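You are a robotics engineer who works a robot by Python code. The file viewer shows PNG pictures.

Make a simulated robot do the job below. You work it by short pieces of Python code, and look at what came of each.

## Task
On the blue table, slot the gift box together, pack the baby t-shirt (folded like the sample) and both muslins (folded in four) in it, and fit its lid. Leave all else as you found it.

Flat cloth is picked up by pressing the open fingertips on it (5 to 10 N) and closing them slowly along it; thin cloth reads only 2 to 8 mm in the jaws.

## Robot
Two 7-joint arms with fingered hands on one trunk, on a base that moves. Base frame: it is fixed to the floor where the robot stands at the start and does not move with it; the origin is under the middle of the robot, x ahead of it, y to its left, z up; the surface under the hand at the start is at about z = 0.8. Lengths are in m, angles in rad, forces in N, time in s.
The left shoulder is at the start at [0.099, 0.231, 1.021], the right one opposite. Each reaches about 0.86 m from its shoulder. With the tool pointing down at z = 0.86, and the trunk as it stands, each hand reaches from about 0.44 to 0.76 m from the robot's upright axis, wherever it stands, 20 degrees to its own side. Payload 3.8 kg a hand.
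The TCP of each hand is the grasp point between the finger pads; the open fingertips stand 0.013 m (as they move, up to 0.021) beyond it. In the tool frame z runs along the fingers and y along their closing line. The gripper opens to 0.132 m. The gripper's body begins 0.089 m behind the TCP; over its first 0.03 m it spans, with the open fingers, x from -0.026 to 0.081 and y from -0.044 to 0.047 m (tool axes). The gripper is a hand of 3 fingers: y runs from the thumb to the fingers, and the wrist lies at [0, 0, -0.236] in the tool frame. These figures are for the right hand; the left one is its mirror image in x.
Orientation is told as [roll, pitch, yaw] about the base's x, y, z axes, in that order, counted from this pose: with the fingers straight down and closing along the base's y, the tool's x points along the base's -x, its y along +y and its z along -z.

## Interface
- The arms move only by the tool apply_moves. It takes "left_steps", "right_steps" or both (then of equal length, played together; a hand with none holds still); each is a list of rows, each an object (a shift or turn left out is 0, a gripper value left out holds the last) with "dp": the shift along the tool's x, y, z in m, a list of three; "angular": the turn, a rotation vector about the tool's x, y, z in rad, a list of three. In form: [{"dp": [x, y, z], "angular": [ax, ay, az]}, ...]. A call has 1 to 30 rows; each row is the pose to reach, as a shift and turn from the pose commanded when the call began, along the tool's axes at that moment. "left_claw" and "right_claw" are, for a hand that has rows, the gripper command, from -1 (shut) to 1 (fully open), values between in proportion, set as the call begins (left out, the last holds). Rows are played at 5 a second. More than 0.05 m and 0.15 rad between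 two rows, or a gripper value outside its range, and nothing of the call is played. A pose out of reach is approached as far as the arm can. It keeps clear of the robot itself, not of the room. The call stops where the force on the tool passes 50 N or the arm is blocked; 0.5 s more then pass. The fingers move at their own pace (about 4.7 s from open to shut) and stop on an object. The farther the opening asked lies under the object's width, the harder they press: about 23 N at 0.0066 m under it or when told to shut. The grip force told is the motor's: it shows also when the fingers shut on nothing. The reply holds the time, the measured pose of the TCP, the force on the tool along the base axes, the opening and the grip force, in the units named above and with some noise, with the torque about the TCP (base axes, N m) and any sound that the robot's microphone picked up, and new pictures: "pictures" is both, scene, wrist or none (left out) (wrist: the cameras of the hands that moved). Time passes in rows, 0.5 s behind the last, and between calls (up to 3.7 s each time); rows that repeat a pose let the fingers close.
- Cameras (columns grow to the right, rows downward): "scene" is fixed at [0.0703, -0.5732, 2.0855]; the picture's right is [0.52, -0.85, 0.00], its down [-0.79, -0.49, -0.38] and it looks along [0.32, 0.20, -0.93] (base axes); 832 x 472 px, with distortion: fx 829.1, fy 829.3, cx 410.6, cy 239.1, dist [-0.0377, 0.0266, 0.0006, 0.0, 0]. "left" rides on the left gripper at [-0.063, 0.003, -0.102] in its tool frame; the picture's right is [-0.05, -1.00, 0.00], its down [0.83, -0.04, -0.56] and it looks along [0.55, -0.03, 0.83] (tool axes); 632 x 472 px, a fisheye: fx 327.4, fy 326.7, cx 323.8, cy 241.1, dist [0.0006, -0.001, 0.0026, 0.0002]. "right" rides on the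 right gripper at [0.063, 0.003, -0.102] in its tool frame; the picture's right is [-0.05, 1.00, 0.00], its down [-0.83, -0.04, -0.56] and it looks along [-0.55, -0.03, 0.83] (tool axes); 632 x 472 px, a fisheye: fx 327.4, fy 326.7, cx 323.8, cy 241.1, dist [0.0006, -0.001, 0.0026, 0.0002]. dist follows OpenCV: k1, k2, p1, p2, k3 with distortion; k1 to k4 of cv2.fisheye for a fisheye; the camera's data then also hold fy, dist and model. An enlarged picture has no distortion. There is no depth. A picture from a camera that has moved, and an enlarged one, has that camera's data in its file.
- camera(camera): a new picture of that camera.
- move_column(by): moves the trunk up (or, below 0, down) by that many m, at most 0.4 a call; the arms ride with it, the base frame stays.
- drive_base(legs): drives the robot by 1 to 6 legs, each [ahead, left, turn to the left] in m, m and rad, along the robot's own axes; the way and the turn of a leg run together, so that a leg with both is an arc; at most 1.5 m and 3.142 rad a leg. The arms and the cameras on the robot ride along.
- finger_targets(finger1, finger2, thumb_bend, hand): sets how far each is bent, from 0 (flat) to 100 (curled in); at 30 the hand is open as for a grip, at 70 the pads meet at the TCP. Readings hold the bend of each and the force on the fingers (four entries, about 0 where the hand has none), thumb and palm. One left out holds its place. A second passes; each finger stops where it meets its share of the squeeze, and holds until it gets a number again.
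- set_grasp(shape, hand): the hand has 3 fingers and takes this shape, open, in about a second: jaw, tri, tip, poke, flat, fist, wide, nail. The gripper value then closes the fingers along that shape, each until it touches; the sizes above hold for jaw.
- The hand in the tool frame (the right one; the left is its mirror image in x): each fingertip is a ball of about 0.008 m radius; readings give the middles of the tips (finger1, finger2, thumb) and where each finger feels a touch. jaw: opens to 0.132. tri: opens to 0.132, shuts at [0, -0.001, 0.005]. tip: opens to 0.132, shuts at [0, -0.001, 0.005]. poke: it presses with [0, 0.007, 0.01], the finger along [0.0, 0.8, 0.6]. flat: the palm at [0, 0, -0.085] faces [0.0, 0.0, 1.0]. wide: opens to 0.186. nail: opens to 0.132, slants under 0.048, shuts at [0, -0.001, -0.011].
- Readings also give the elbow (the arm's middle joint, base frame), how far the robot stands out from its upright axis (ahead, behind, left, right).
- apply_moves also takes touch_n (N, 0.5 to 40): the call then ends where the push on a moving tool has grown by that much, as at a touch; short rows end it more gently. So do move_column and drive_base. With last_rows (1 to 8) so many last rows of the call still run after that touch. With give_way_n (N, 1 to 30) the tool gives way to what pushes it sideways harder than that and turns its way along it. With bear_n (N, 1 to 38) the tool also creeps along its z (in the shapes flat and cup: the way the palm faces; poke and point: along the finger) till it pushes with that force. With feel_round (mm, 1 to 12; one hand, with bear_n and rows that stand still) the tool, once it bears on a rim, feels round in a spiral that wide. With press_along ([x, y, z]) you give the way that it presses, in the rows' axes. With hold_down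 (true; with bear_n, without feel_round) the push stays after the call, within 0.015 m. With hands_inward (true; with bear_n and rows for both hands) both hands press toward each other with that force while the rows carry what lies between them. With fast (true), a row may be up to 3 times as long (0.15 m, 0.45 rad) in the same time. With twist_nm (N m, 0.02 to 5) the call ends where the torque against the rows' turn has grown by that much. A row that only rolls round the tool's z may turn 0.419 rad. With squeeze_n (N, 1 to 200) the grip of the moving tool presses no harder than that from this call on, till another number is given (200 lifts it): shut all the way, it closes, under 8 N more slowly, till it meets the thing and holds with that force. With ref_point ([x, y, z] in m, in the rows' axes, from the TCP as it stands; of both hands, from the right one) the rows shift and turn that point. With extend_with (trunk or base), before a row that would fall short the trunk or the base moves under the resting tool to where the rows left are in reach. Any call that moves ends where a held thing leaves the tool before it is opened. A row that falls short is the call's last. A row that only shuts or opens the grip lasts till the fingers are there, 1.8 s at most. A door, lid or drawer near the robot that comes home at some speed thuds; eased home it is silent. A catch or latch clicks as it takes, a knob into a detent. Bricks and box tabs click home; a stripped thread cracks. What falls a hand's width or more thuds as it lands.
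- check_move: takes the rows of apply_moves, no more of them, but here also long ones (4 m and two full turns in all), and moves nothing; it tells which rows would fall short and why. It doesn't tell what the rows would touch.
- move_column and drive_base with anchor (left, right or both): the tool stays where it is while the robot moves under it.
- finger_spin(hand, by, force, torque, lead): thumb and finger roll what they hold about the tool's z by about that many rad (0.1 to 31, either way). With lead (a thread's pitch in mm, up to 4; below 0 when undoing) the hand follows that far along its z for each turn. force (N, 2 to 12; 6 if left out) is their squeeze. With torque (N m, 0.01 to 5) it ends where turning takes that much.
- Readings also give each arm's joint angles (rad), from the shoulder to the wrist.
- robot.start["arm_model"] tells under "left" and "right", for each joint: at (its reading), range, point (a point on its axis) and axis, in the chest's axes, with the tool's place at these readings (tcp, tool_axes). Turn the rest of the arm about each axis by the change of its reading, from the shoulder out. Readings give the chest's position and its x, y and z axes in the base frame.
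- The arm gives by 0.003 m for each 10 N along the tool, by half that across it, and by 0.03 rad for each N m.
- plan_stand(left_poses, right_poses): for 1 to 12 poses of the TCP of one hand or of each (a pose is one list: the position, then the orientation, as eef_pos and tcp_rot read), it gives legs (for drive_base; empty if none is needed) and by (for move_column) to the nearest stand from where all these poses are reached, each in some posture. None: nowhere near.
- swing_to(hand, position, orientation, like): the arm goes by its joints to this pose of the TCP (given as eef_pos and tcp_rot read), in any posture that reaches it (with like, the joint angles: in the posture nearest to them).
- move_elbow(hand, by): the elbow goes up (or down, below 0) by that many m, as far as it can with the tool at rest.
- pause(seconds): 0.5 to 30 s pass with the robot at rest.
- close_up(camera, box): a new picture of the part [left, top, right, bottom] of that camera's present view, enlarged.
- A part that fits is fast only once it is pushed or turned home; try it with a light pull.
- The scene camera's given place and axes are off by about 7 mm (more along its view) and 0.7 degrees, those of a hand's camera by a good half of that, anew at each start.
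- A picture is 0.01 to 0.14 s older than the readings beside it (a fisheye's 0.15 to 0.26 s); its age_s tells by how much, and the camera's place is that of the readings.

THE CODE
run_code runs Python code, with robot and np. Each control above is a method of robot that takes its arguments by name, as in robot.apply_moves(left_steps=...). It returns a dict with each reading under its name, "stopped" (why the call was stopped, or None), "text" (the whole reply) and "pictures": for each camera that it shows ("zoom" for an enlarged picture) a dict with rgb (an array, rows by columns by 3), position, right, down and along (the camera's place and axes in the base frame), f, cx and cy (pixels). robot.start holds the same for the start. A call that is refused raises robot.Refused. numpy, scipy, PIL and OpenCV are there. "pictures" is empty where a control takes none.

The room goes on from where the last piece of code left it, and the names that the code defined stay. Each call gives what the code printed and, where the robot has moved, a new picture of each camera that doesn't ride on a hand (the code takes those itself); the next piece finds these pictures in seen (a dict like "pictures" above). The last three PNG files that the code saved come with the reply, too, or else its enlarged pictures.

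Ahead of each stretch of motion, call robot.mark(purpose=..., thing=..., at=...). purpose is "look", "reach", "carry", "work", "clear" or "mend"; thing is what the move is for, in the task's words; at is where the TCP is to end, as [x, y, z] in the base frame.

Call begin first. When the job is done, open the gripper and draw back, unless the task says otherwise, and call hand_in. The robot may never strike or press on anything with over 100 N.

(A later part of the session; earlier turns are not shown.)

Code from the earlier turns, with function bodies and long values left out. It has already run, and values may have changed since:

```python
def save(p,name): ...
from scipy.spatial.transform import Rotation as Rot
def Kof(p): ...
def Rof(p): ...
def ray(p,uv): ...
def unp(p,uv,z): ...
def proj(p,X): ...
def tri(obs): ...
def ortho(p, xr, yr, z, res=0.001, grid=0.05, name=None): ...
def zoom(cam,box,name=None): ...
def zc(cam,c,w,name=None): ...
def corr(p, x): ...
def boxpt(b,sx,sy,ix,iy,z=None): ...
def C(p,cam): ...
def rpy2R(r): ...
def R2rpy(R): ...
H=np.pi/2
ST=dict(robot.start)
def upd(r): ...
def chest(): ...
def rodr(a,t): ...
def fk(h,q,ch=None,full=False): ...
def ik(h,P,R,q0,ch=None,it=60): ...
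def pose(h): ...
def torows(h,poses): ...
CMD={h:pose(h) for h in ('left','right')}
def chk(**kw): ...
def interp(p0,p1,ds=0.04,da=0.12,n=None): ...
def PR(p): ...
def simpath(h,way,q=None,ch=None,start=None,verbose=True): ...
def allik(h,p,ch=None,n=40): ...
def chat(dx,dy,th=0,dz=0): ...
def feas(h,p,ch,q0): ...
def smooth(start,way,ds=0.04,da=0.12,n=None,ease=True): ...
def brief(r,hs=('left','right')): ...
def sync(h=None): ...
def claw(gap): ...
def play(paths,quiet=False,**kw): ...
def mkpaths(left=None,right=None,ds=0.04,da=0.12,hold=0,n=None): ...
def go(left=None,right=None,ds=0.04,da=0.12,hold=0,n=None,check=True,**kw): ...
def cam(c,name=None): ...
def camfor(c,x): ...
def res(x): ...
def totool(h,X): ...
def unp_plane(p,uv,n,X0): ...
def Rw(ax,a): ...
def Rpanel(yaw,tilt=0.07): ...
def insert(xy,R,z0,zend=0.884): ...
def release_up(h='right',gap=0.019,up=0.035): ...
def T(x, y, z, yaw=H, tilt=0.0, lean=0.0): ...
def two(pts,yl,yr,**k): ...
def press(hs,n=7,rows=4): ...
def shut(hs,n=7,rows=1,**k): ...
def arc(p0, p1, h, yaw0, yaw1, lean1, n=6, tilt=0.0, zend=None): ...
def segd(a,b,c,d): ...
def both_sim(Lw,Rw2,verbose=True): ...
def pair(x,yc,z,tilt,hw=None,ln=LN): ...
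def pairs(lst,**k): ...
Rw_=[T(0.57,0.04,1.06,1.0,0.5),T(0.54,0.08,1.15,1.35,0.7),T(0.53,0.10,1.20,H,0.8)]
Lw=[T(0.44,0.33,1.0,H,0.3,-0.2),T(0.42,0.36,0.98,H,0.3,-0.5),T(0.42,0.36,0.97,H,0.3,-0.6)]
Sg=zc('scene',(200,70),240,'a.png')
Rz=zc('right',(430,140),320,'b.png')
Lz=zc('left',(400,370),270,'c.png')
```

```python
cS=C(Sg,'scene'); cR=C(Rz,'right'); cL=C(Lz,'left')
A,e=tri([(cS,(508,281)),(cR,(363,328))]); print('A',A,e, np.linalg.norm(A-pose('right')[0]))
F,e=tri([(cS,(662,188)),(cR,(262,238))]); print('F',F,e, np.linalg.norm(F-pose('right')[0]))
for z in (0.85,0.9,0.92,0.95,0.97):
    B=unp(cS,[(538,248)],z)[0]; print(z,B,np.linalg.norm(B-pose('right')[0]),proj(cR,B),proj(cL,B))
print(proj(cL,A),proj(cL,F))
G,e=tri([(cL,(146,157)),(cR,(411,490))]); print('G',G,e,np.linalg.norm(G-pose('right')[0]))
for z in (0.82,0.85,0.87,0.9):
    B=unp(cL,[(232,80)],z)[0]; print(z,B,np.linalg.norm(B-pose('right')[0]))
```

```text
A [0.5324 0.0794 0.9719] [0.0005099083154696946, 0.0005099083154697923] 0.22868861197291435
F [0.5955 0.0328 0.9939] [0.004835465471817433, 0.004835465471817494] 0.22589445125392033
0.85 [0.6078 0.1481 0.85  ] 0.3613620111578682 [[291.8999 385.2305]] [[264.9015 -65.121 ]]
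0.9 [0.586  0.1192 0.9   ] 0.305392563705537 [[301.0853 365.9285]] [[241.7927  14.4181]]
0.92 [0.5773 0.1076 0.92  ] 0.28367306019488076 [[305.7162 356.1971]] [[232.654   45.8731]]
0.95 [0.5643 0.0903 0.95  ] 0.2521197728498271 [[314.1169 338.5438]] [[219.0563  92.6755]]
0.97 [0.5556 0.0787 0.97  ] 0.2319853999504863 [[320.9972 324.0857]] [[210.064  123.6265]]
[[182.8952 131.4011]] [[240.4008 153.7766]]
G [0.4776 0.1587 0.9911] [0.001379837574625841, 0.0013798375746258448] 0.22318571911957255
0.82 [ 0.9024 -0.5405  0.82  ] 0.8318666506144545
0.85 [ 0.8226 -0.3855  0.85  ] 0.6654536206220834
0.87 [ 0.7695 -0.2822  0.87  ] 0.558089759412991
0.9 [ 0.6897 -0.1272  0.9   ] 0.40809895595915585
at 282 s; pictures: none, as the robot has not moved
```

```python
print(ST['right_joints'] if 'right_joints' in ST else [k for k in ST.keys()])
for h in ('left','right'):
    print(h,[ (round(j['range'][0],2),round(j['range'][1],2)) for j in robot.start['arm_model'][h]['joints']] if 'joints' in robot.start['arm_model'][h] else robot.start['arm_model'][h].keys())
def chk(left=None,right=None,ds=0.04,da=0.12):
    paths=mkpaths(left,right,ds,da,0,None)
    N=len(next(iter(paths.values()))); idx=list(range(N)) if N<=30 else list(np.linspace(0,N-1,30).round().astype(int))
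    return N,robot.check_move(**{h+'_steps':torows(h,[p[i] for i in idx]) for h,p in paths.items()})['text']
sync()
for tl,ln in ((0.4,0.4),(0.2,0.5),(0.0,0.6),(0.6,0.3)):
    Rw_=[T(0.531-0.03*s,0.10-0.02*s,1.2-0.01*s,H+np.pi*s,0.8+(tl-0.8)*s,ln*s) for s in np.linspace(0,1,9)[1:]]
    print(tl,ln,chk(right=Rw_))
print(chk(left=[T(0.47,0.24,0.99,H,0.2,-1.2)]))
```

```text
['stopped', 'text', 't', 'left_eef_pos', 'left_tcp_rot', 'left_force', 'left_torque', 'left_finger_gap', 'left_grip_force', 'left_shape', 'left_bend', 'left_finger forces', 'left_fingertips', 'left_joint angles', 'left_elbow', 'right_eef_pos', 'right_tcp_rot', 'right_force', 'right_torque', 'right_finger_gap', 'right_grip_force', 'right_shape', 'right_bend', 'right_finger forces', 'right_fingertips', 'right_joint angles', 'right_elbow', 'trunk travel left (down, up)', 'robot x, y, heading', 'stands out', 'chest position', 'chest axes', 'pictures', 'arm_model', "left joints allow a turn about the tool's z of", "right joints allow a turn about the tool's z of", 'left_mean force', 'right_mean force', 'right_touch', 'stopped in row 16 (right hand)', 'left_touch', 'stopped in row 4 (left hand)', 'stopped in row 6 (right hand)']
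left dict_keys(['at', 'range', 'point', 'axis', 'slides', 'tcp', 'tool_axes'])
right dict_keys(['at', 'range', 'point', 'axis', 'slides', 'tcp', 'tool_axes'])
0.4 0.4 (26, 'every row is in reach\nright fingertips at the last pose, as now bent (base frame): [[0.503, 0.093, 1.19], [0.503, 0.07, 1.183], [0.494, 0.082, 1.185]]')
0.2 0.5 (27, 'every row is in reach\nright fingertips at the last pose, as now bent (base frame): [[0.502, 0.093, 1.191], [0.502, 0.071, 1.182], [0.493, 0.082, 1.186]]')
0.0 0.6 (27, 'every row is in reach\nright fingertips at the last pose, as now bent (base frame): [[0.501, 0.093, 1.193], [0.502, 0.072, 1.181], [0.493, 0.082, 1.188]]')
0.6 0.3 (26, 'every row is in reach\nright fingertips at the last pose, as now bent (base frame): [[0.503, 0.093, 1.19], [0.503, 0.069, 1.185], [0.496, 0.082, 1.183]]')
(7, 'every row is in reach\nleft fingertips at the last pose, as now bent (base frame): [[0.448, 0.235, 0.975], [0.448, 0.227, 0.998], [0.493, 0.241, 0.99]]')
at 282 s; pictures: scene
```

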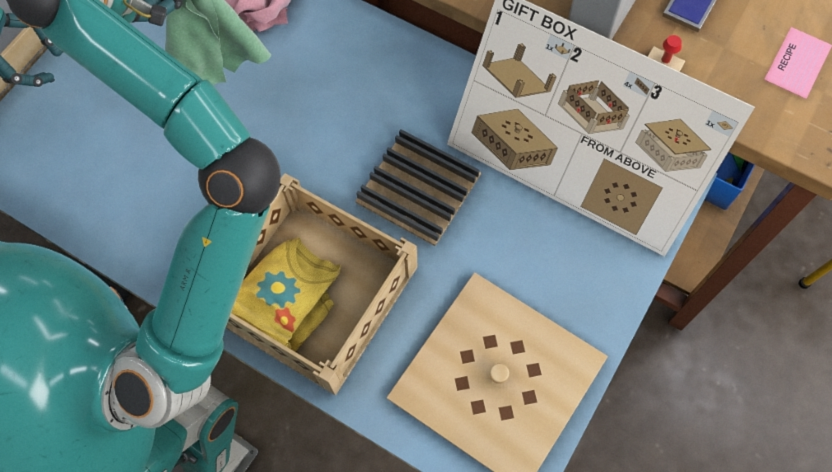

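```python
robot.mark(purpose='reach',thing='green muslin (second corner)',at=[0.49,0.26,0.995])
sync()
Rw_=[T(0.531-0.03*s,0.10-0.02*s,1.2-0.005*s,H+np.pi*s,0.8+(0.4-0.8)*s,0.3*s) for s in np.linspace(0,1,9)[1:]]
r=go(left=[T(0.49,0.26,0.995,H,0.1,-1.15)],right=Rw_,hold=3,da=0.125)
L6=cam('left','l.png'); R6=cam('right','r.png')
```

```text
t 287.9 stopped None
 left [0.4895, 0.2596, 0.9949] [-0.096, 1.145, 1.571] F[0.2, -0.2, -0.3] T[-0.05, 0.01, -0.02] gap 0.0314 grip 0.2 q[ 2.    1.77 -1.31  1.89 -0.28  0.95  0.28]
 right [0.5009, 0.08, 1.1949] [0.401, 0.3, -1.565] F[-0.1, -0.1, 0.0] T[0.02, 0.01, -0.05] gap 0.0000 grip 22.8 q[ 2.71  0.86 -1.04  1.35 -1.34  1.81 -1.84]
 left joints allow a turn about the tool's z of: [3.316, -2.793]
 right joints allow a turn about the tool's z of: [4.887, -1.047]
at 289 s; pictures: scene, l.png, r.png
```

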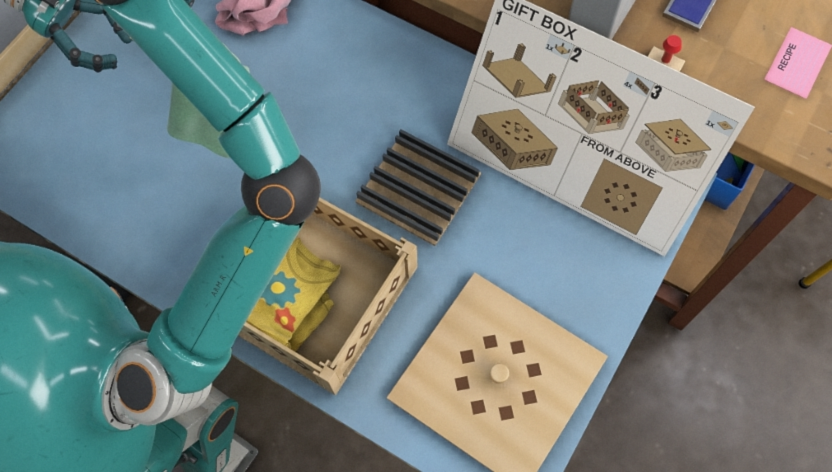

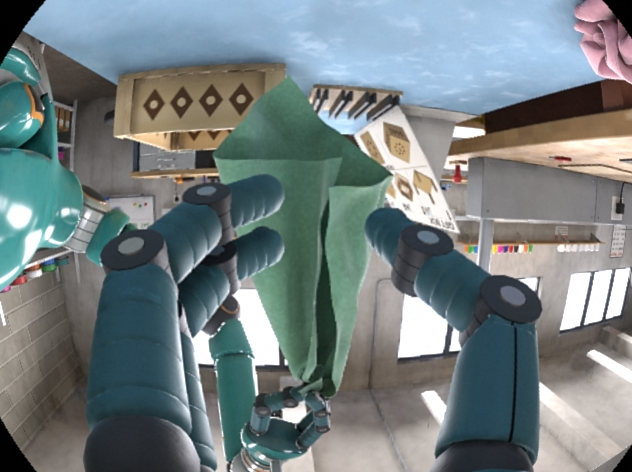

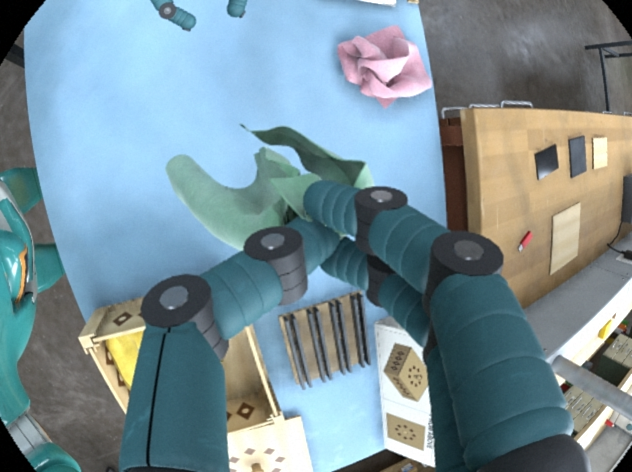

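```python
Lz=zc('left',(315,200),260,'a.png'); Rz=zc('right',(275,165),230,'b.png')
```

```text
at 290 s; pictures: a.png, b.png
```

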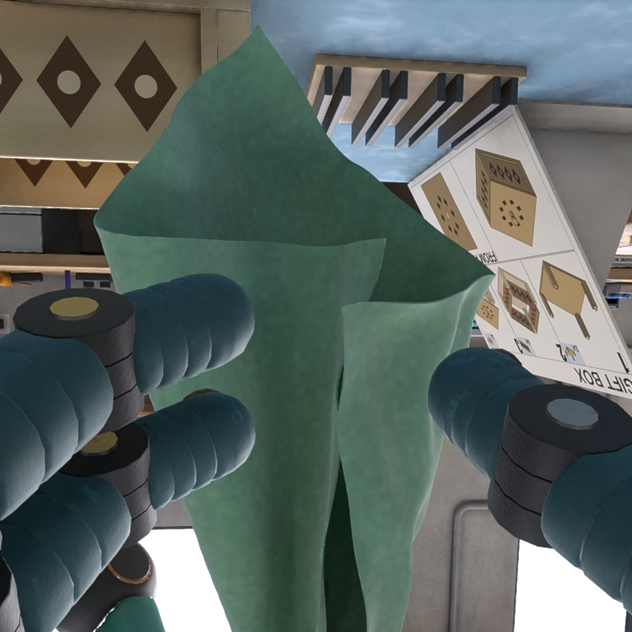

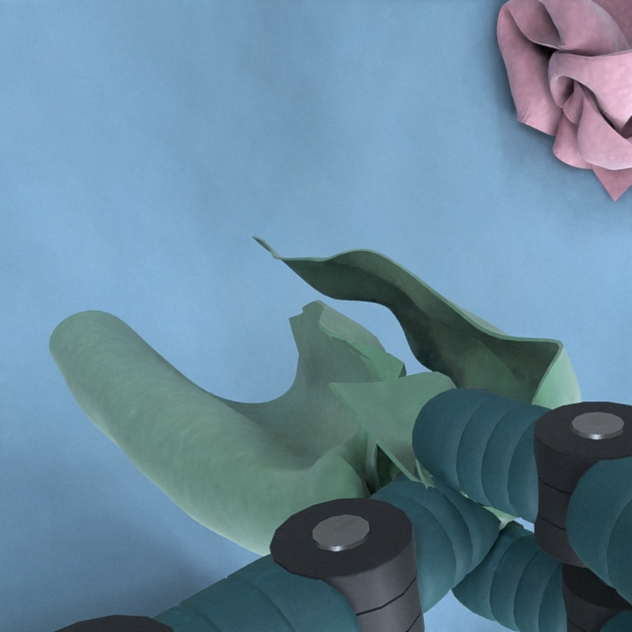

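```python
cL=C(Lz,'left'); cR=C(Rz,'right')
def match(p1,uv1,p2,poly):
    poly=np.array(poly,float); best=None
    for a,b in zip(poly[:-1],poly[1:]):
        for s in np.linspace(0,1,30):
            X,e=tri([(p1,uv1),(p2,a+(b-a)*s)])
            if best is None or e[0]<best[1]: best=(X,e[0],a+(b-a)*s)
    return best
A,e=tri([(cL,(343,306)),(cR,(254,237))]); print('A',A,e,np.linalg.norm(A-pose('right')[0]))
B,e=tri([(cL,(385,239)),(cR,(290,318))]); print('B',B,e,np.linalg.norm(B-pose('right')[0]))
F,e=tri([(cL,(96,222)),(cR,(55,335))]); print('F',F,e)
poly=[(254,237),(275,257),(320,259),(360,251),(400,268),(450,305),(500,335),(558,342)]
for uv in [(360,302),(390,301),(420,302),(450,296),(470,285),(492,276)]: print(uv,match(cL,uv,cR,poly))
poly2=[(254,237),(275,257),(320,290),(380,305),(400,330),(420,365)]
for uv in [(343,340),(342,380),(340,420),(345,470),(352,540)]: print('edge',uv,match(cL,uv,cR,poly2))
```

```text
A [0.5036 0.1426 0.9819] [0.0018543112011762785, 0.0018543112011763102] 0.22205025672156384
B [0.5184 0.1117 0.9566] [0.0023536062990795275, 0.002353606299079569] 0.2410594817780831
F [0.4216 0.1207 0.9542] [0.0028145709866293418, 0.0028145709866293704]
(360, 302) (array([0.5077, 0.1402, 0.9802]), 2.0783598519756686e-05, array([261.2414, 243.8966]))
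(390, 301) (array([0.5191, 0.1335, 0.9797]), 5.54642679608059e-05, array([293.6207, 257.8276]))
(420, 302) (array([0.5303, 0.1316, 0.9799]), 0.00011838349333633734, array([322.7586, 258.4483]))
(450, 296) (array([0.5408, 0.1322, 0.9777]), 3.8224704151030675e-05, array([346.2069, 253.7586]))
(470, 285) (array([0.5477, 0.1327, 0.9738]), 5.394471180868871e-05, array([360., 251.]))
(492, 276) (array([0.5569, 0.1282, 0.9703]), 5.6420490816804224e-05, array([380.6897, 259.7931]))
edge (343, 340) (array([0.503 , 0.1416, 0.993 ]), 0.0009596332282130217, array([254., 237.]))
edge (342, 380) (array([0.502 , 0.1404, 1.0065]), 4.790593774886225e-05, array([254., 237.]))
edge (340, 420) (array([0.502 , 0.1365, 1.021 ]), 1.907864946163714e-05, array([261.2414, 243.8966]))
edge (345, 470) (array([0.505 , 0.1278, 1.041 ]), 7.893243107934252e-05, array([284.3103, 263.8276]))
edge (352, 540) (array([0.5096, 0.1169, 1.0716]), 6.253604324459448e-05, array([324.1379, 291.0345]))
at 290 s; pictures: none, as the robot has not moved
```

```python
def TH(p,head,pitch):
    # left hand: heading (rad, in plan), pitch below the horizontal; closing line horizontal
    R=Rw('z',head+H)@T(0,0,0,H,0,-(H-pitch))[1]
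    return (np.array(p,float),R)
hd=np.radians(-48); pt=np.radians(20)
G0=TH((0.520,0.137,1.001),hd,pt); zt=G0[1][:,2]; print(np.round(G0[1],2))
pre=(G0[0]-0.042*zt,G0[1])
print(chk(left=[pre,G0]))
robot.mark(purpose='reach',thing='green muslin (second corner)',at=[float(v) for v in G0[0]])
r=go(left=[pre],hold=2)
L7=cam('left','l.png'); R7=cam('right','r.png')
```

```text
[[ 0.23 -0.74  0.63]
 [-0.25 -0.67 -0.7 ]
 [ 0.94 -0.   -0.34]]
(8, 'every row is in reach\nleft fingertips at the last pose, as now bent (base frame): [[0.502, 0.121, 0.988], [0.508, 0.115, 1.01], [0.539, 0.15, 1.0]]')
t 292.0 stopped None
 left [0.4924, 0.1656, 1.015] [-0.005, 1.225, 2.295] F[0.6, -0.5, -0.3] T[-0.01, -0.02, -0.02] gap 0.0314 grip 0.0 q[ 2.3   1.71 -1.45  2.46 -2.14  0.47  2.57]
 left joints allow a turn about the tool's z of: [5.76, -0.524]
at 292 s; pictures: scene, l.png, r.png
```

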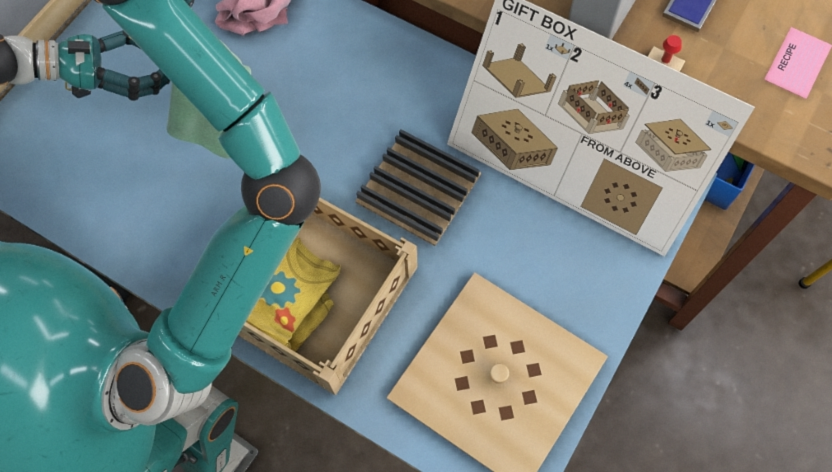

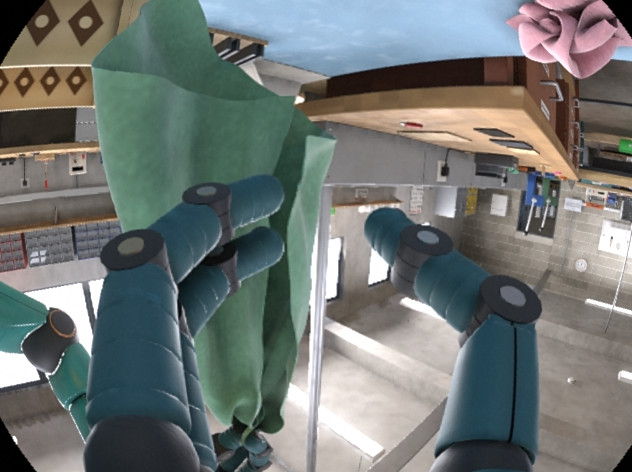

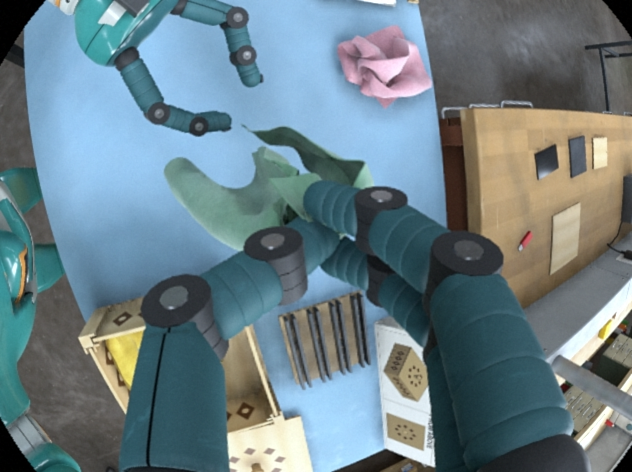

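```python
Lz2=zc('left',(310,190),220,'a.png'); Rz2=zc('right',(255,125),160,'b.png')
cL2=C(Lz2,'left'); cR2=C(Rz2,'right')
tips=np.array([[0.502, 0.121, 0.988], [0.508, 0.115, 1.01], [0.539, 0.15, 1.0]])
print(proj(cR2,tips),proj(cL2,tips),proj(cL2,[A,B]),proj(cR2,[A,B]), ST['left_fingertips'], proj(cR2,list(ST['left_fingertips'].values()) if isinstance(ST['left_fingertips'],dict) else ST['left_fingertips']))
```

```text
[[309.0438 427.9328]
 [348.0613 443.638 ]
 [427.3497 289.8624]] [[244.4416 229.911 ]
 [249.2373 348.8058]
 [496.5163 311.0953]] [[332.4609 192.8455]
 [290.0005  63.146 ]] [[292.9459 346.419 ]
 [357.5462 456.0901]] [[-0.0113, 0.0231, 0.0047], [0.0121, 0.0228, 0.0051], [-0.001, -0.0248, 0.0039]] [[-305.7795  668.3164]
 [-278.249   663.2601]
 [-273.7755  712.0044]]
at 292 s; pictures: a.png, b.png
```

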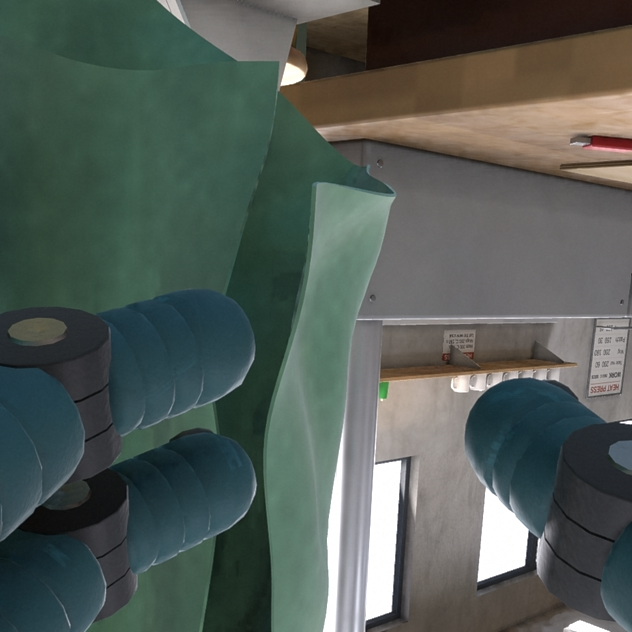

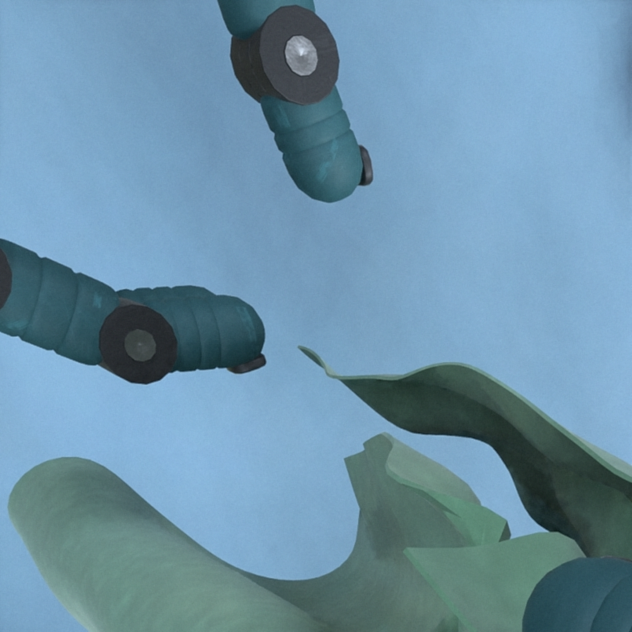

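```python
yt=G0[1][:,1]
mid=(G0[0]-0.024*zt+0.004*yt,G0[1]); G1=(G0[0]+0.000*yt-np.array([0,0,0.002]),G0[1])
r=go(left=[mid,G1],ds=0.015,hold=1)
L8=cam('left'); R8=zc('right',(255,125),160,'a.png')
r=play({'left':[CMD['left']]*5},left_claw=-1)
L9=cam('left','l.png'); R9=zc('right',(255,125),160,'b.png')
```

```text
t 293.2 stopped None
 left [0.5189, 0.1367, 0.9992] [-0.002, 1.225, 2.297] F[0.5, -0.6, -0.4] T[-0.02, -0.04, 0.02] gap 0.0314 grip 0.1 q[ 2.22  1.56 -1.41  2.38 -2.31  0.51  2.68]
 left joints allow a turn about the tool's z of: [6.283, -1.571]
t 296.1 stopped None
 left [0.5189, 0.1368, 0.9992] [-0.004, 1.225, 2.297] F[0.4, -0.6, -0.3] T[-0.02, -0.05, 0.02] gap 0.0000 grip 22.8 q[ 2.22  1.56 -1.41  2.38 -2.31  0.51  2.68]
 left joints allow a turn about the tool's z of: [6.283, -1.571]
at 296 s; pictures: scene, a.png, l.png, b.png
```

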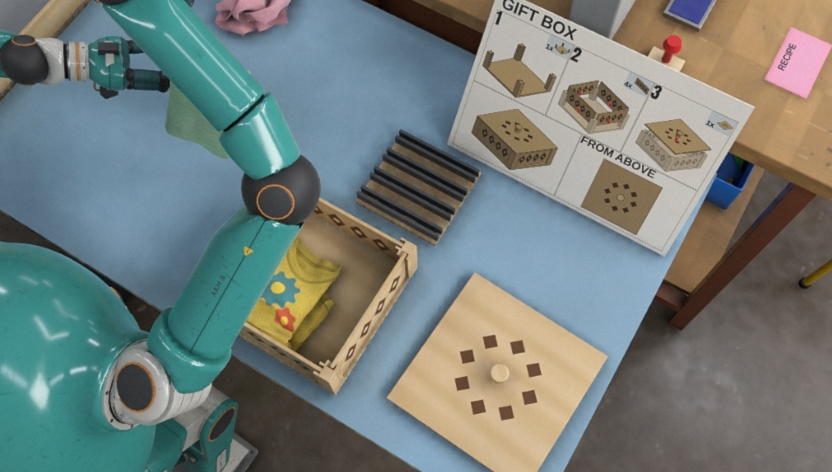

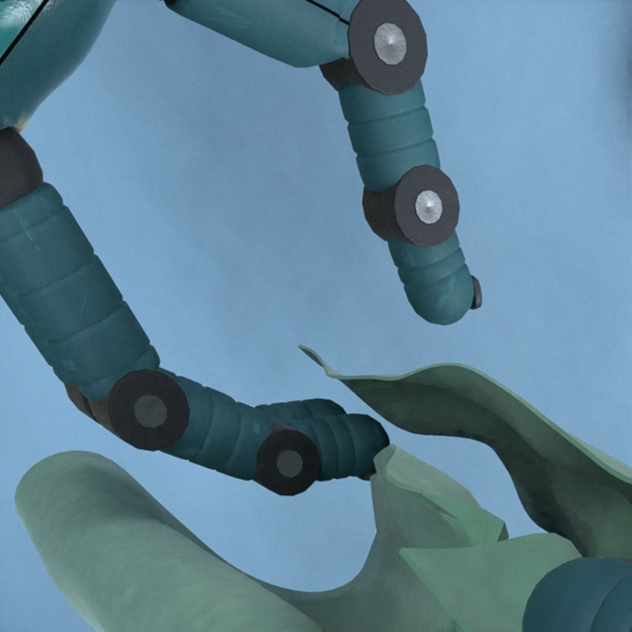

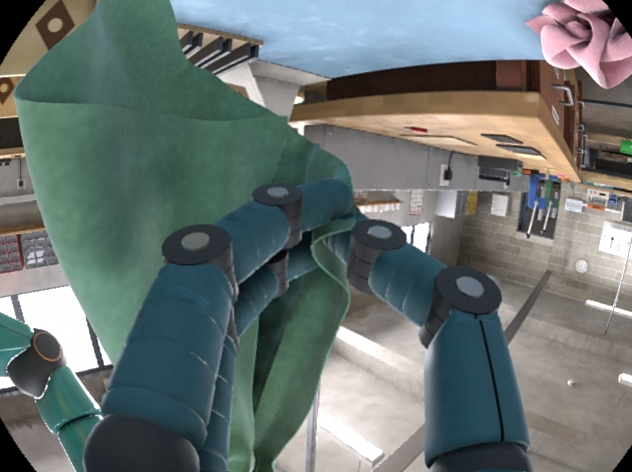

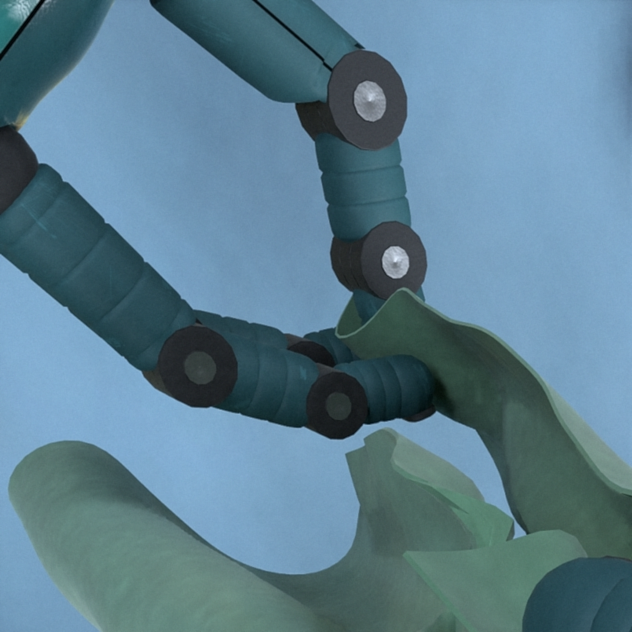

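```python
sync()
P0=CMD['right'][0]; A0=CMD['left'][0]; print(np.linalg.norm(P0-A0))
from scipy.spatial.transform import Slerp
def Apos(P,phi,psi,d=0.203):
    phi,psi=np.radians(phi),np.radians(psi)
    return np.array(P)+d*np.array([np.sin(phi)*np.cos(psi),np.sin(phi)*np.sin(psi),-np.cos(phi)])
Ps=[(0.47,0.10,1.195),(0.44,0.13,1.185),(0.405,0.18,1.15),(0.385,0.23,1.10)]
As=[Apos(Ps[0],38,66),Apos(Ps[1],58,50),Apos(Ps[2],78,25),Apos(Ps[3],90,0)]
Rw_=[T(*Ps[0],4.45,0.4,0.35),T(*Ps[1],4.1,0.42,0.35),T(*Ps[2],3.6,0.45,0.25),T(*Ps[3],np.pi,0.45,0.1)]
Lw_=[TH(As[0],np.radians(-75),np.radians(42)),T(*As[1],0.95,0.1,-0.4),T(*As[2],0.45,0.25,-0.15),T(*As[3],0,0.3,0.0)]
print(np.round(As,3))
both_sim(Lw_,Rw_)
print(chk(Lw_,Rw_))
```

```text
0.204597409563269
[[0.521 0.214 1.035]
 [0.551 0.262 1.077]
 [0.585 0.264 1.108]
 [0.588 0.23  1.1  ]]
L [0.521 0.214 1.035] [1.83 0.96 0.89] 0.000 R [0.47  0.1   1.195] [ 1.45  1.79 -1.44] 0.000 gap 0.291
L [0.551 0.262 1.077] [1.38 1.54 0.1 ] 0.000 R [0.44  0.13  1.185] [ 1.54  1.77 -0.96] 0.000 gap 0.265
L [0.585 0.264 1.108] [ 1.26  1.65 -0.38] 0.000 R [0.405 0.18  1.15 ] [ 1.58  1.79 -0.32] 0.000 gap 0.222
L [0.588 0.23  1.1  ] [ 1.29  1.68 -0.74] 0.000 R [0.385 0.23  1.1  ] [1.5  1.81 0.18] 0.000 gap 0.154
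every row is in reach
(24, 'every row is in reach\nleft fingertips at the last pose, as now bent (base frame): [[0.601, 0.228, 1.1], [0.579, 0.234, 1.091], [0.589, 0.223, 1.096]]\nright fingertips at the last pose, as now bent (base frame): [[0.398, 0.232, 1.101], [0.376, 0.229, 1.091], [0.385, 0.236, 1.099]]')
at 296 s; pictures: scene
```

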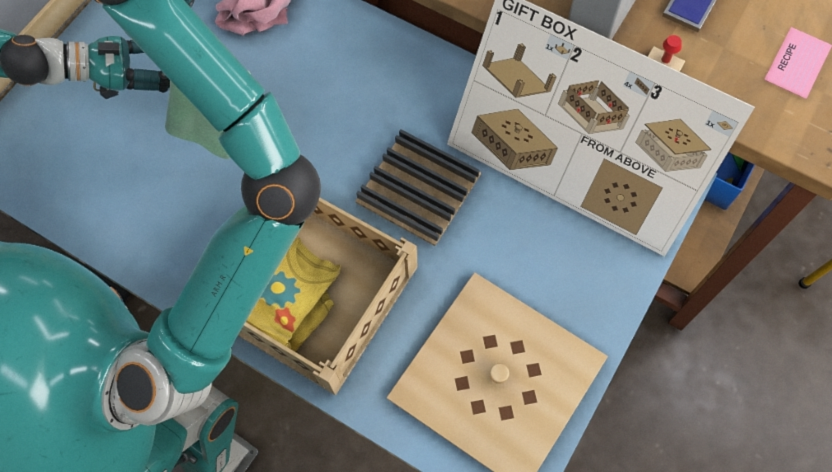

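```python
from scipy.interpolate import PchipInterpolator
from scipy.spatial.transform import RotationSpline
def duo(W,ds=0.035,da=0.12,hold=0):
    # W: {hand:[waypoints]} of equal length; both hands pass their k-th waypoint together
    K=len(next(iter(W.values()))); pts={h:[CMD[h]]+list(w) for h,w in W.items()}
    seg=[max(max(np.linalg.norm(p[i+1][0]-p[i][0])/ds,np.linalg.norm(Rot.from_matrix(p[i+1][1]@p[i][1].T).as_rotvec())/da) for p in pts.values()) for i in range(K)]
    t=np.r_[0,np.cumsum(np.maximum(seg,0.3))]; N=int(np.ceil(t[-1]))
    while True:
        ts=np.linspace(0,t[-1],N+1)[1:]; out={}; ok=True
        for h,p in pts.items():
            P=PchipInterpolator(t,np.array([a[0] for a in p]))(ts); R=RotationSpline(t,Rot.from_matrix([a[1] for a in p]))(ts).as_matrix()
            o=[(P[i],R[i]) for i in range(N)]; q=[CMD[h]]+o
            if max(np.linalg.norm(b[0]-a[0]) for a,b in zip(q,q[1:]))>0.048 or max(np.linalg.norm(Rot.from_matrix(b[1]@a[1].T).as_rotvec()) for a,b in zip(q,q[1:]))>0.145: ok=False
            out[h]=o+[o[-1]]*hold
        if ok: return out
        N+=1
def chkp(paths):
    N=len(next(iter(paths.values()))); idx=list(range(N)) if N<=30 else list(np.linspace(0,N-1,30).round().astype(int))
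    t=robot.check_move(**{h+'_steps':torows(h,[p[i] for i in idx]) for h,p in paths.items()})['text']
    if 'fall short' in t: raise RuntimeError(t)
    return N
pa=duo({'left':Lw_,'right':Rw_},hold=2)
d=[np.linalg.norm(a[0]-b[0]) for a,b in zip(pa['left'],pa['right'])]; print(np.round(d,3),chkp(pa))
assert max(d)<0.21
robot.mark(purpose='work',thing='green muslin (spread it)',at=[0.588,0.23,1.1])
r=play(pa)
L10=cam('left','l.png'); R10=cam('right','r.png')
```

```text
[0.203 0.202 0.203 0.203 0.203 0.203 0.203 0.204 0.204 0.205 0.205 0.205
 0.204 0.202 0.2   0.2   0.201 0.203 0.203 0.201 0.2   0.201 0.203 0.203
 0.203] 25
t 301.5 stopped None
 left [0.588, 0.2296, 1.0999] [0.004, -0.296, 0.003] F[-0.5, -0.1, -0.4] T[0.0, 0.0, 0.04] gap 0.0000 grip 22.8 q[ 2.65  1.01 -1.38  1.28 -1.35  1.8  -0.7 ]
 right [0.3847, 0.2297, 1.0997] [-0.108, 0.447, 3.094] F[0.3, -0.3, 0.2] T[0.01, -0.03, 0.07] gap 0.0000 grip 22.8 q[ 2.87  0.48 -1.23  1.5  -1.31  1.72  0.16]
 left joints allow a turn about the tool's z of: [2.269, -3.665]
 right joints allow a turn about the tool's z of: [2.793, -3.142]
at 303 s; pictures: scene, l.png, r.png
```

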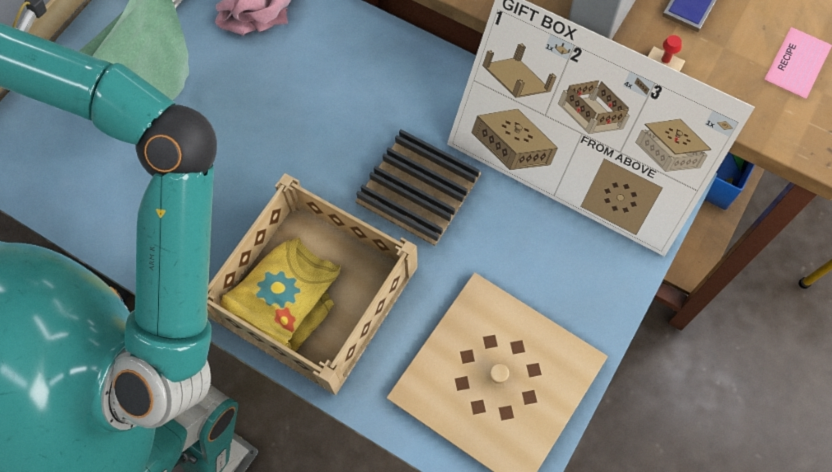

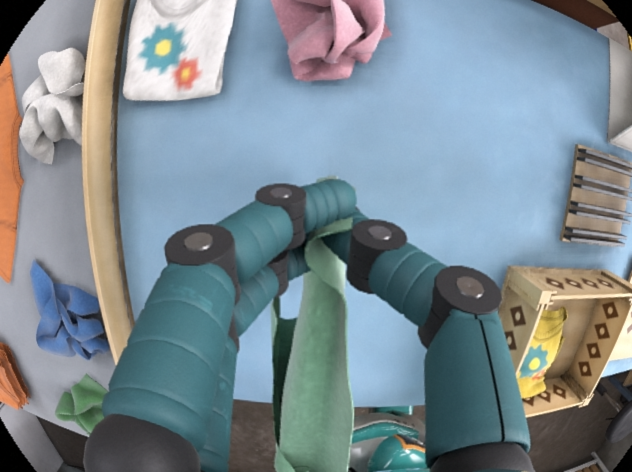

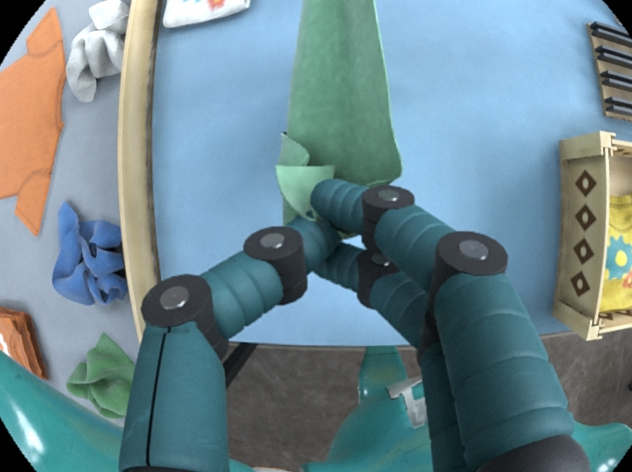

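```python
Sg=zc('scene',(130,65),230,'a.png'); Rz=zc('right',(335,140),280,'b.png'); Lz=zc('left',(315,340),270,'c.png')
```

```text
at 303 s; pictures: a.png, b.png, c.png
```

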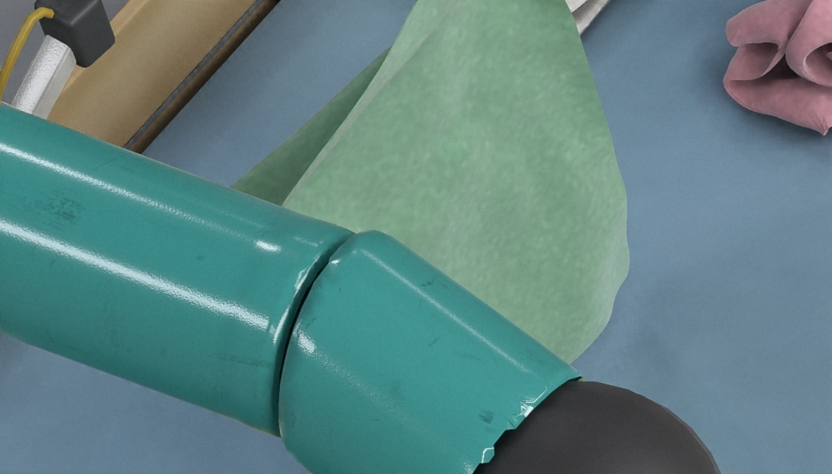

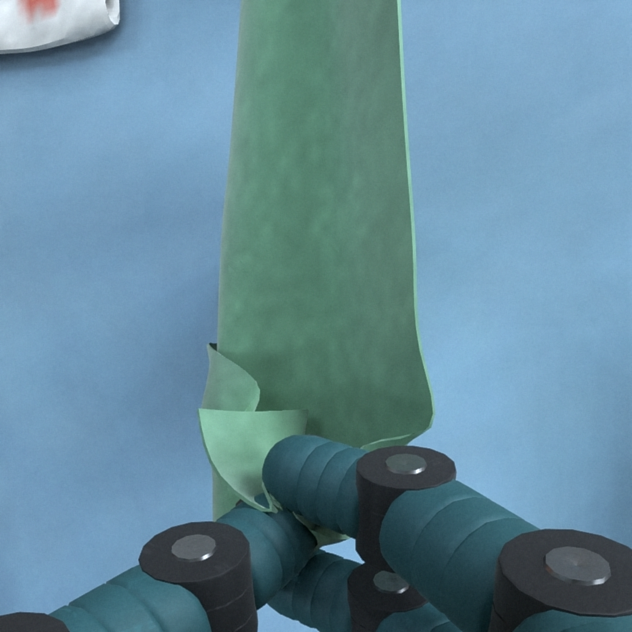

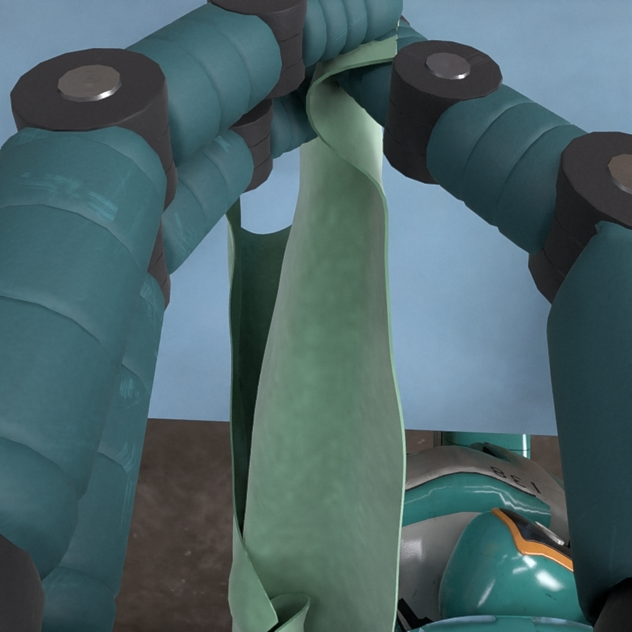

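```python
cS=C(Sg,'scene'); cR=C(Rz,'right'); cL=C(Lz,'left')
fl=[(238,195),(229,215),(233,300),(232,450),(238,520),(230,600)]
for uv in [(388,50),(340,93),(290,137),(232,186)]:
    X,e,m=match(cS,uv,cL,fl); print('flap',uv,X,round(e,4),m)
te=[(385,195),(392,300),(403,450),(400,560),(393,630)]
for uv in [(412,3),(385,55),(330,135),(285,203)]:
    X,e,m=match(cS,uv,cL,te); print('top',uv,X,round(e,4),m)
def uny(p,uv,y):
    d=ray(p,uv); o=np.array(p['position']); t=(y-o[1])/d[:,1]; return o+d*t[:,None]
for y in (0.22,0.24):
    print(y,np.round(uny(cS,[(568,3),(600,110),(627,200),(628,275),(610,320),(575,360)],y),3))
print(unp(cL,[(260,233),(240,225),(292,225),(236,195)],0.87))
```

```text
flap (388, 50) [0.5258 0.2572 1.0435] 0.0 [236.7586 197.7586]
flap (340, 93) [0.4954 0.2575 1.048 ] 0.0 [232.5862 291.2069]
flap (290, 137) [0.4634 0.2559 1.0558] 0.0002 [232.3793 393.1034]
flap (232, 186) [0.4276 0.2527 1.0665] 0.0 [237.1724 510.3448]
top (412, 3) [0.5223 0.2141 1.1062] 0.0001 [396.1724 356.8966]
top (385, 55) [0.4975 0.2103 1.1025] 0.0001 [401.8621 434.4828]
top (330, 135) [0.4556 0.2068 1.1   ] 0.0 [400.1034 556.2069]
top (285, 203) [0.4218 0.2052 1.0956] 0.0001 [393. 630.]
0.22 [[0.597 0.22  1.021]
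 [0.589 0.22  0.952]
 [0.581 0.22  0.889]
 [0.563 0.22  0.847]
 [0.542 0.22  0.834]
 [0.514 0.22  0.836]]
0.24 [[0.61  0.24  0.994]
 [0.602 0.24  0.923]
 [0.594 0.24  0.858]
 [0.576 0.24  0.816]
 [0.554 0.24  0.802]
 [0.525 0.24  0.804]]
[[0.4111 0.2653 0.87  ]
 [0.4162 0.2778 0.87  ]
 [0.4177 0.2454 0.87  ]
 [0.4367 0.2806 0.87  ]]
at 303 s; pictures: none, as the robot has not moved
```

```python
pts=[[0.5258,0.2572,1.0435],[0.4954,0.2575,1.048],[0.4634,0.2559,1.0558],[0.4276,0.2527,1.0665],[0.5223,0.2141,1.1062],[0.4556,0.2068,1.1]]
print(proj(cR,pts)); print(cR['position'],cL['position'])
for uv in [(210,345),(258,385),(255,410),(200,410),(305,410),(433,420)]:
    print(uv,[np.round(unp(cR,[uv],z)[0],3).tolist() for z in (1.11,1.09,1.05,0.95)])
Rz2=zc('right',(300,150),110,'a.png'); Lz2=zc('left',(300,420),110,'b.png'); Lz3=zc('left',(290,310),90,'c.png')
```

```text
[[ 191.5623  -17.488 ]
 [ 193.6698   96.6377]
 [ 199.8465  211.5676]
 [ 210.5819  344.4928]
 [ 350.8292 -357.2574]
 [ 404.1083  127.2595]]
[0.3965 0.2167 1.2172] [0.6169 0.2343 1.2175]
(210, 345) [[0.419, 0.242, 1.11], [0.423, 0.247, 1.09], [0.431, 0.257, 1.05], [0.451, 0.281, 0.95]]
(258, 385) [[0.411, 0.234, 1.11], [0.414, 0.237, 1.09], [0.419, 0.244, 1.05], [0.433, 0.26, 0.95]]
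(255, 410) [[0.407, 0.235, 1.11], [0.409, 0.238, 1.09], [0.412, 0.245, 1.05], [0.422, 0.262, 0.95]]
(200, 410) [[0.407, 0.245, 1.11], [0.409, 0.25, 1.09], [0.413, 0.261, 1.05], [0.423, 0.287, 0.95]]
(305, 410) [[0.406, 0.226, 1.11], [0.408, 0.228, 1.09], [0.412, 0.231, 1.05], [0.421, 0.24, 0.95]]
(433, 420) [[0.403, 0.204, 1.11], [0.404, 0.201, 1.09], [0.407, 0.196, 1.05], [0.413, 0.184, 0.95]]
at 303 s; pictures: a.png, b.png, c.png
```

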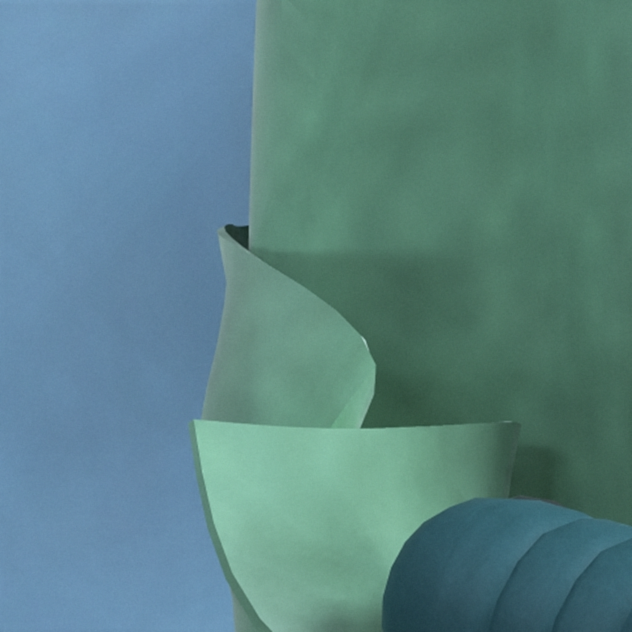

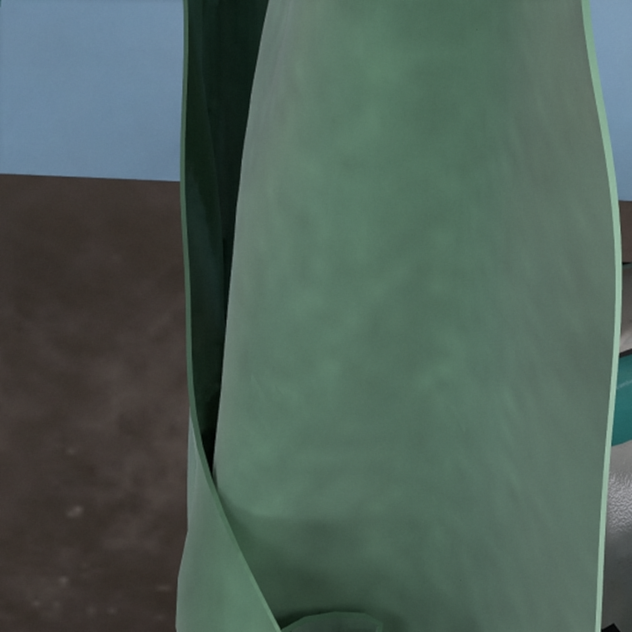

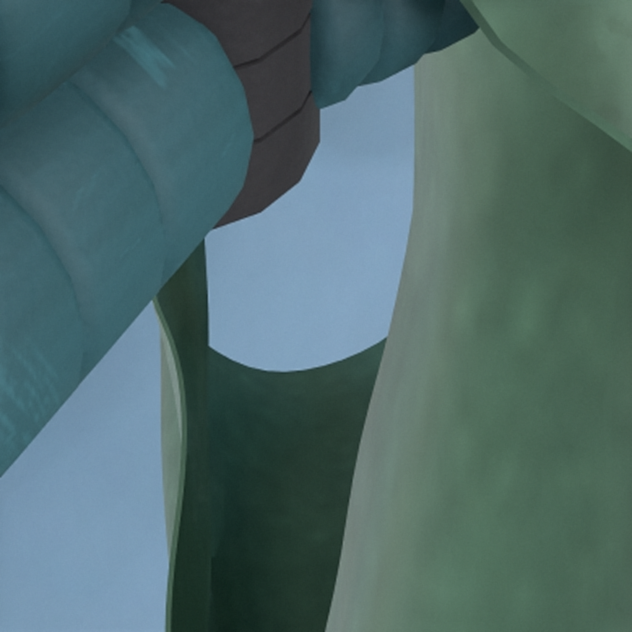

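```python
robot.mark(purpose='work',thing='green muslin (spread it)',at=[0.385,0.23,1.085])
pa=duo({'left':[T(0.588,0.24,1.085,0,0.3,0.0)],'right':[T(0.386,0.235,1.085,5.1,0.25,0.2)]},hold=3)
print(chkp(pa))
r=play(pa)
Sg=zc('scene',(130,75),260,'a.png'); Rz=cam('right','b.png'); Lz=zc('left',(315,340),270,'c.png')
```

```text
20
t 307.4 stopped None
 left [0.5884, 0.2393, 1.0848] [0.002, -0.296, 0.005] F[0.0, -0.5, -0.3] T[0.06, -0.01, 0.07] gap 0.0000 grip 23.1 q[ 2.62  1.05 -1.38  1.34 -1.36  1.78 -0.69]
 right [0.3853, 0.2352, 1.0851] [0.302, 0.096, -1.192] F[-0.4, -0.3, 0.1] T[0.06, -0.05, -0.06] gap 0.0000 grip 23.2 q[ 2.66  0.46 -1.03  1.47 -1.33  1.77 -1.8 ]
 left joints allow a turn about the tool's z of: [2.269, -3.665]
 right joints allow a turn about the tool's z of: [4.887, -1.222]
at 308 s; pictures: scene, a.png, b.png, c.png
```

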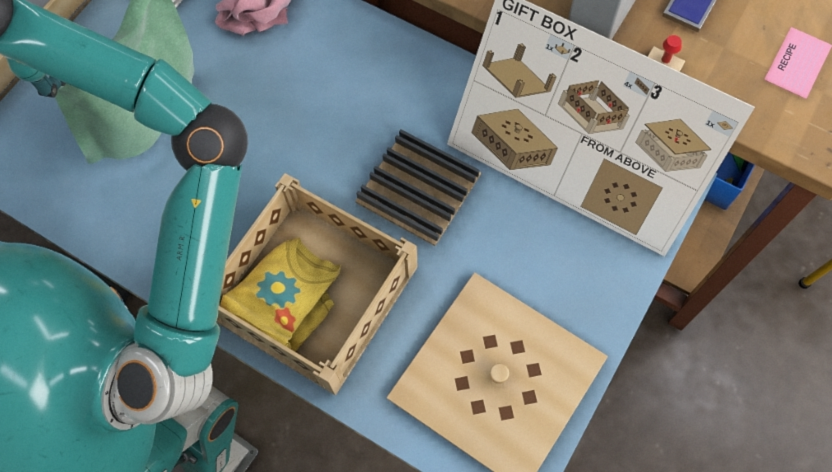

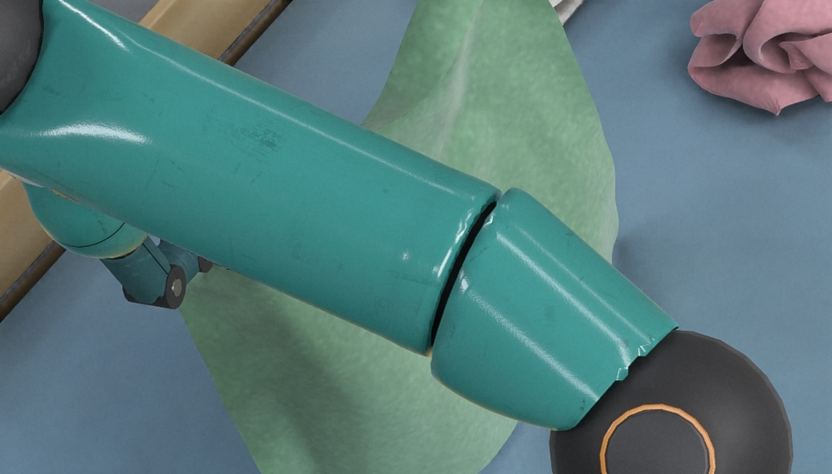

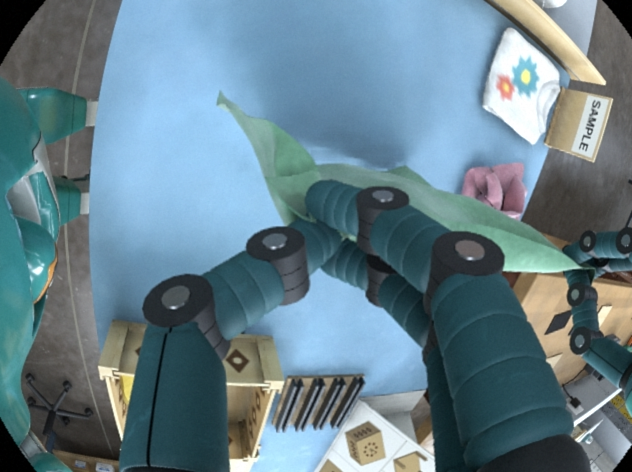

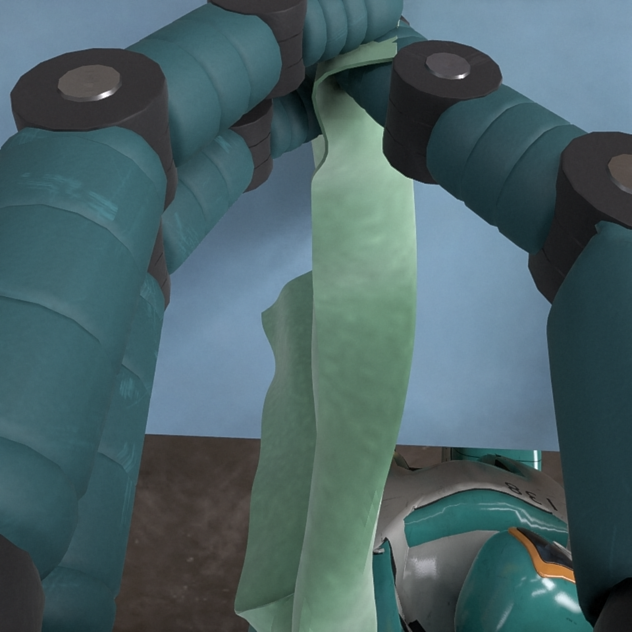

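```python
robot.mark(purpose='work',thing='green muslin (lay it out)',at=[0.59,0.04,0.905])
seq=[(0.228,1.058,5.1),(0.185,1.012,5.05),(0.115,0.955,4.9),(0.04,0.905,4.7)]
Lw_=[T(0.59,y,z,0,0.3-0.04*(i+1),0.0) for i,(y,z,w) in enumerate(seq)]
Rw_=[T(0.385,y-0.004,z,w,0.27,0.2) for y,z,w in seq]
both_sim(Lw_,Rw_)
pa=duo({'left':Lw_,'right':Rw_},ds=0.025,hold=2)
print(chkp(pa))
r=play(pa)
L11=cam('left','l.png'); R11=cam('right','r.png')
```

```text
L [0.59  0.228 1.058] [ 1.36  1.75 -0.67] 0.000 R [0.385 0.224 1.058] [ 1.6   1.73 -1.74] 0.000 gap 0.167
L [0.59  0.185 1.012] [ 1.38  1.7  -0.58] 0.000 R [0.385 0.181 1.012] [ 1.84  1.68 -1.62] 0.000 gap 0.185
L [0.59  0.115 0.955] [ 1.32  1.64 -0.48] 0.000 R [0.385 0.111 0.955] [ 2.14  1.62 -1.43] 0.000 gap 0.204
L [0.59  0.04  0.905] [ 1.14  1.6  -0.45] 0.000 R [0.385 0.036 0.905] [ 2.37  1.56 -1.28] 0.000 gap 0.215
every row is in reach
13
t 311.5 stopped None
 left [0.5901, 0.0403, 0.9044] [0.007, -0.141, 0.002] F[0.1, -0.3, -0.5] T[0.04, -0.01, 0.03] gap 0.0000 grip 23.6 q[ 2.42  0.54 -1.47  1.13 -1.38  1.57 -0.46]
 right [0.384, 0.0358, 0.9056] [0.264, 0.201, -1.588] F[-0.3, -0.1, 0.5] T[-0.02, -0.05, 0.02] gap 0.0000 grip 22.7 q[ 2.21  1.09 -1.07  2.37 -1.47  1.54 -1.28]
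 left joints allow a turn about the tool's z of: [2.443, -3.491]
 right joints allow a turn about the tool's z of: [4.189, -1.745]
at 312 s; pictures: scene, l.png, r.png
```

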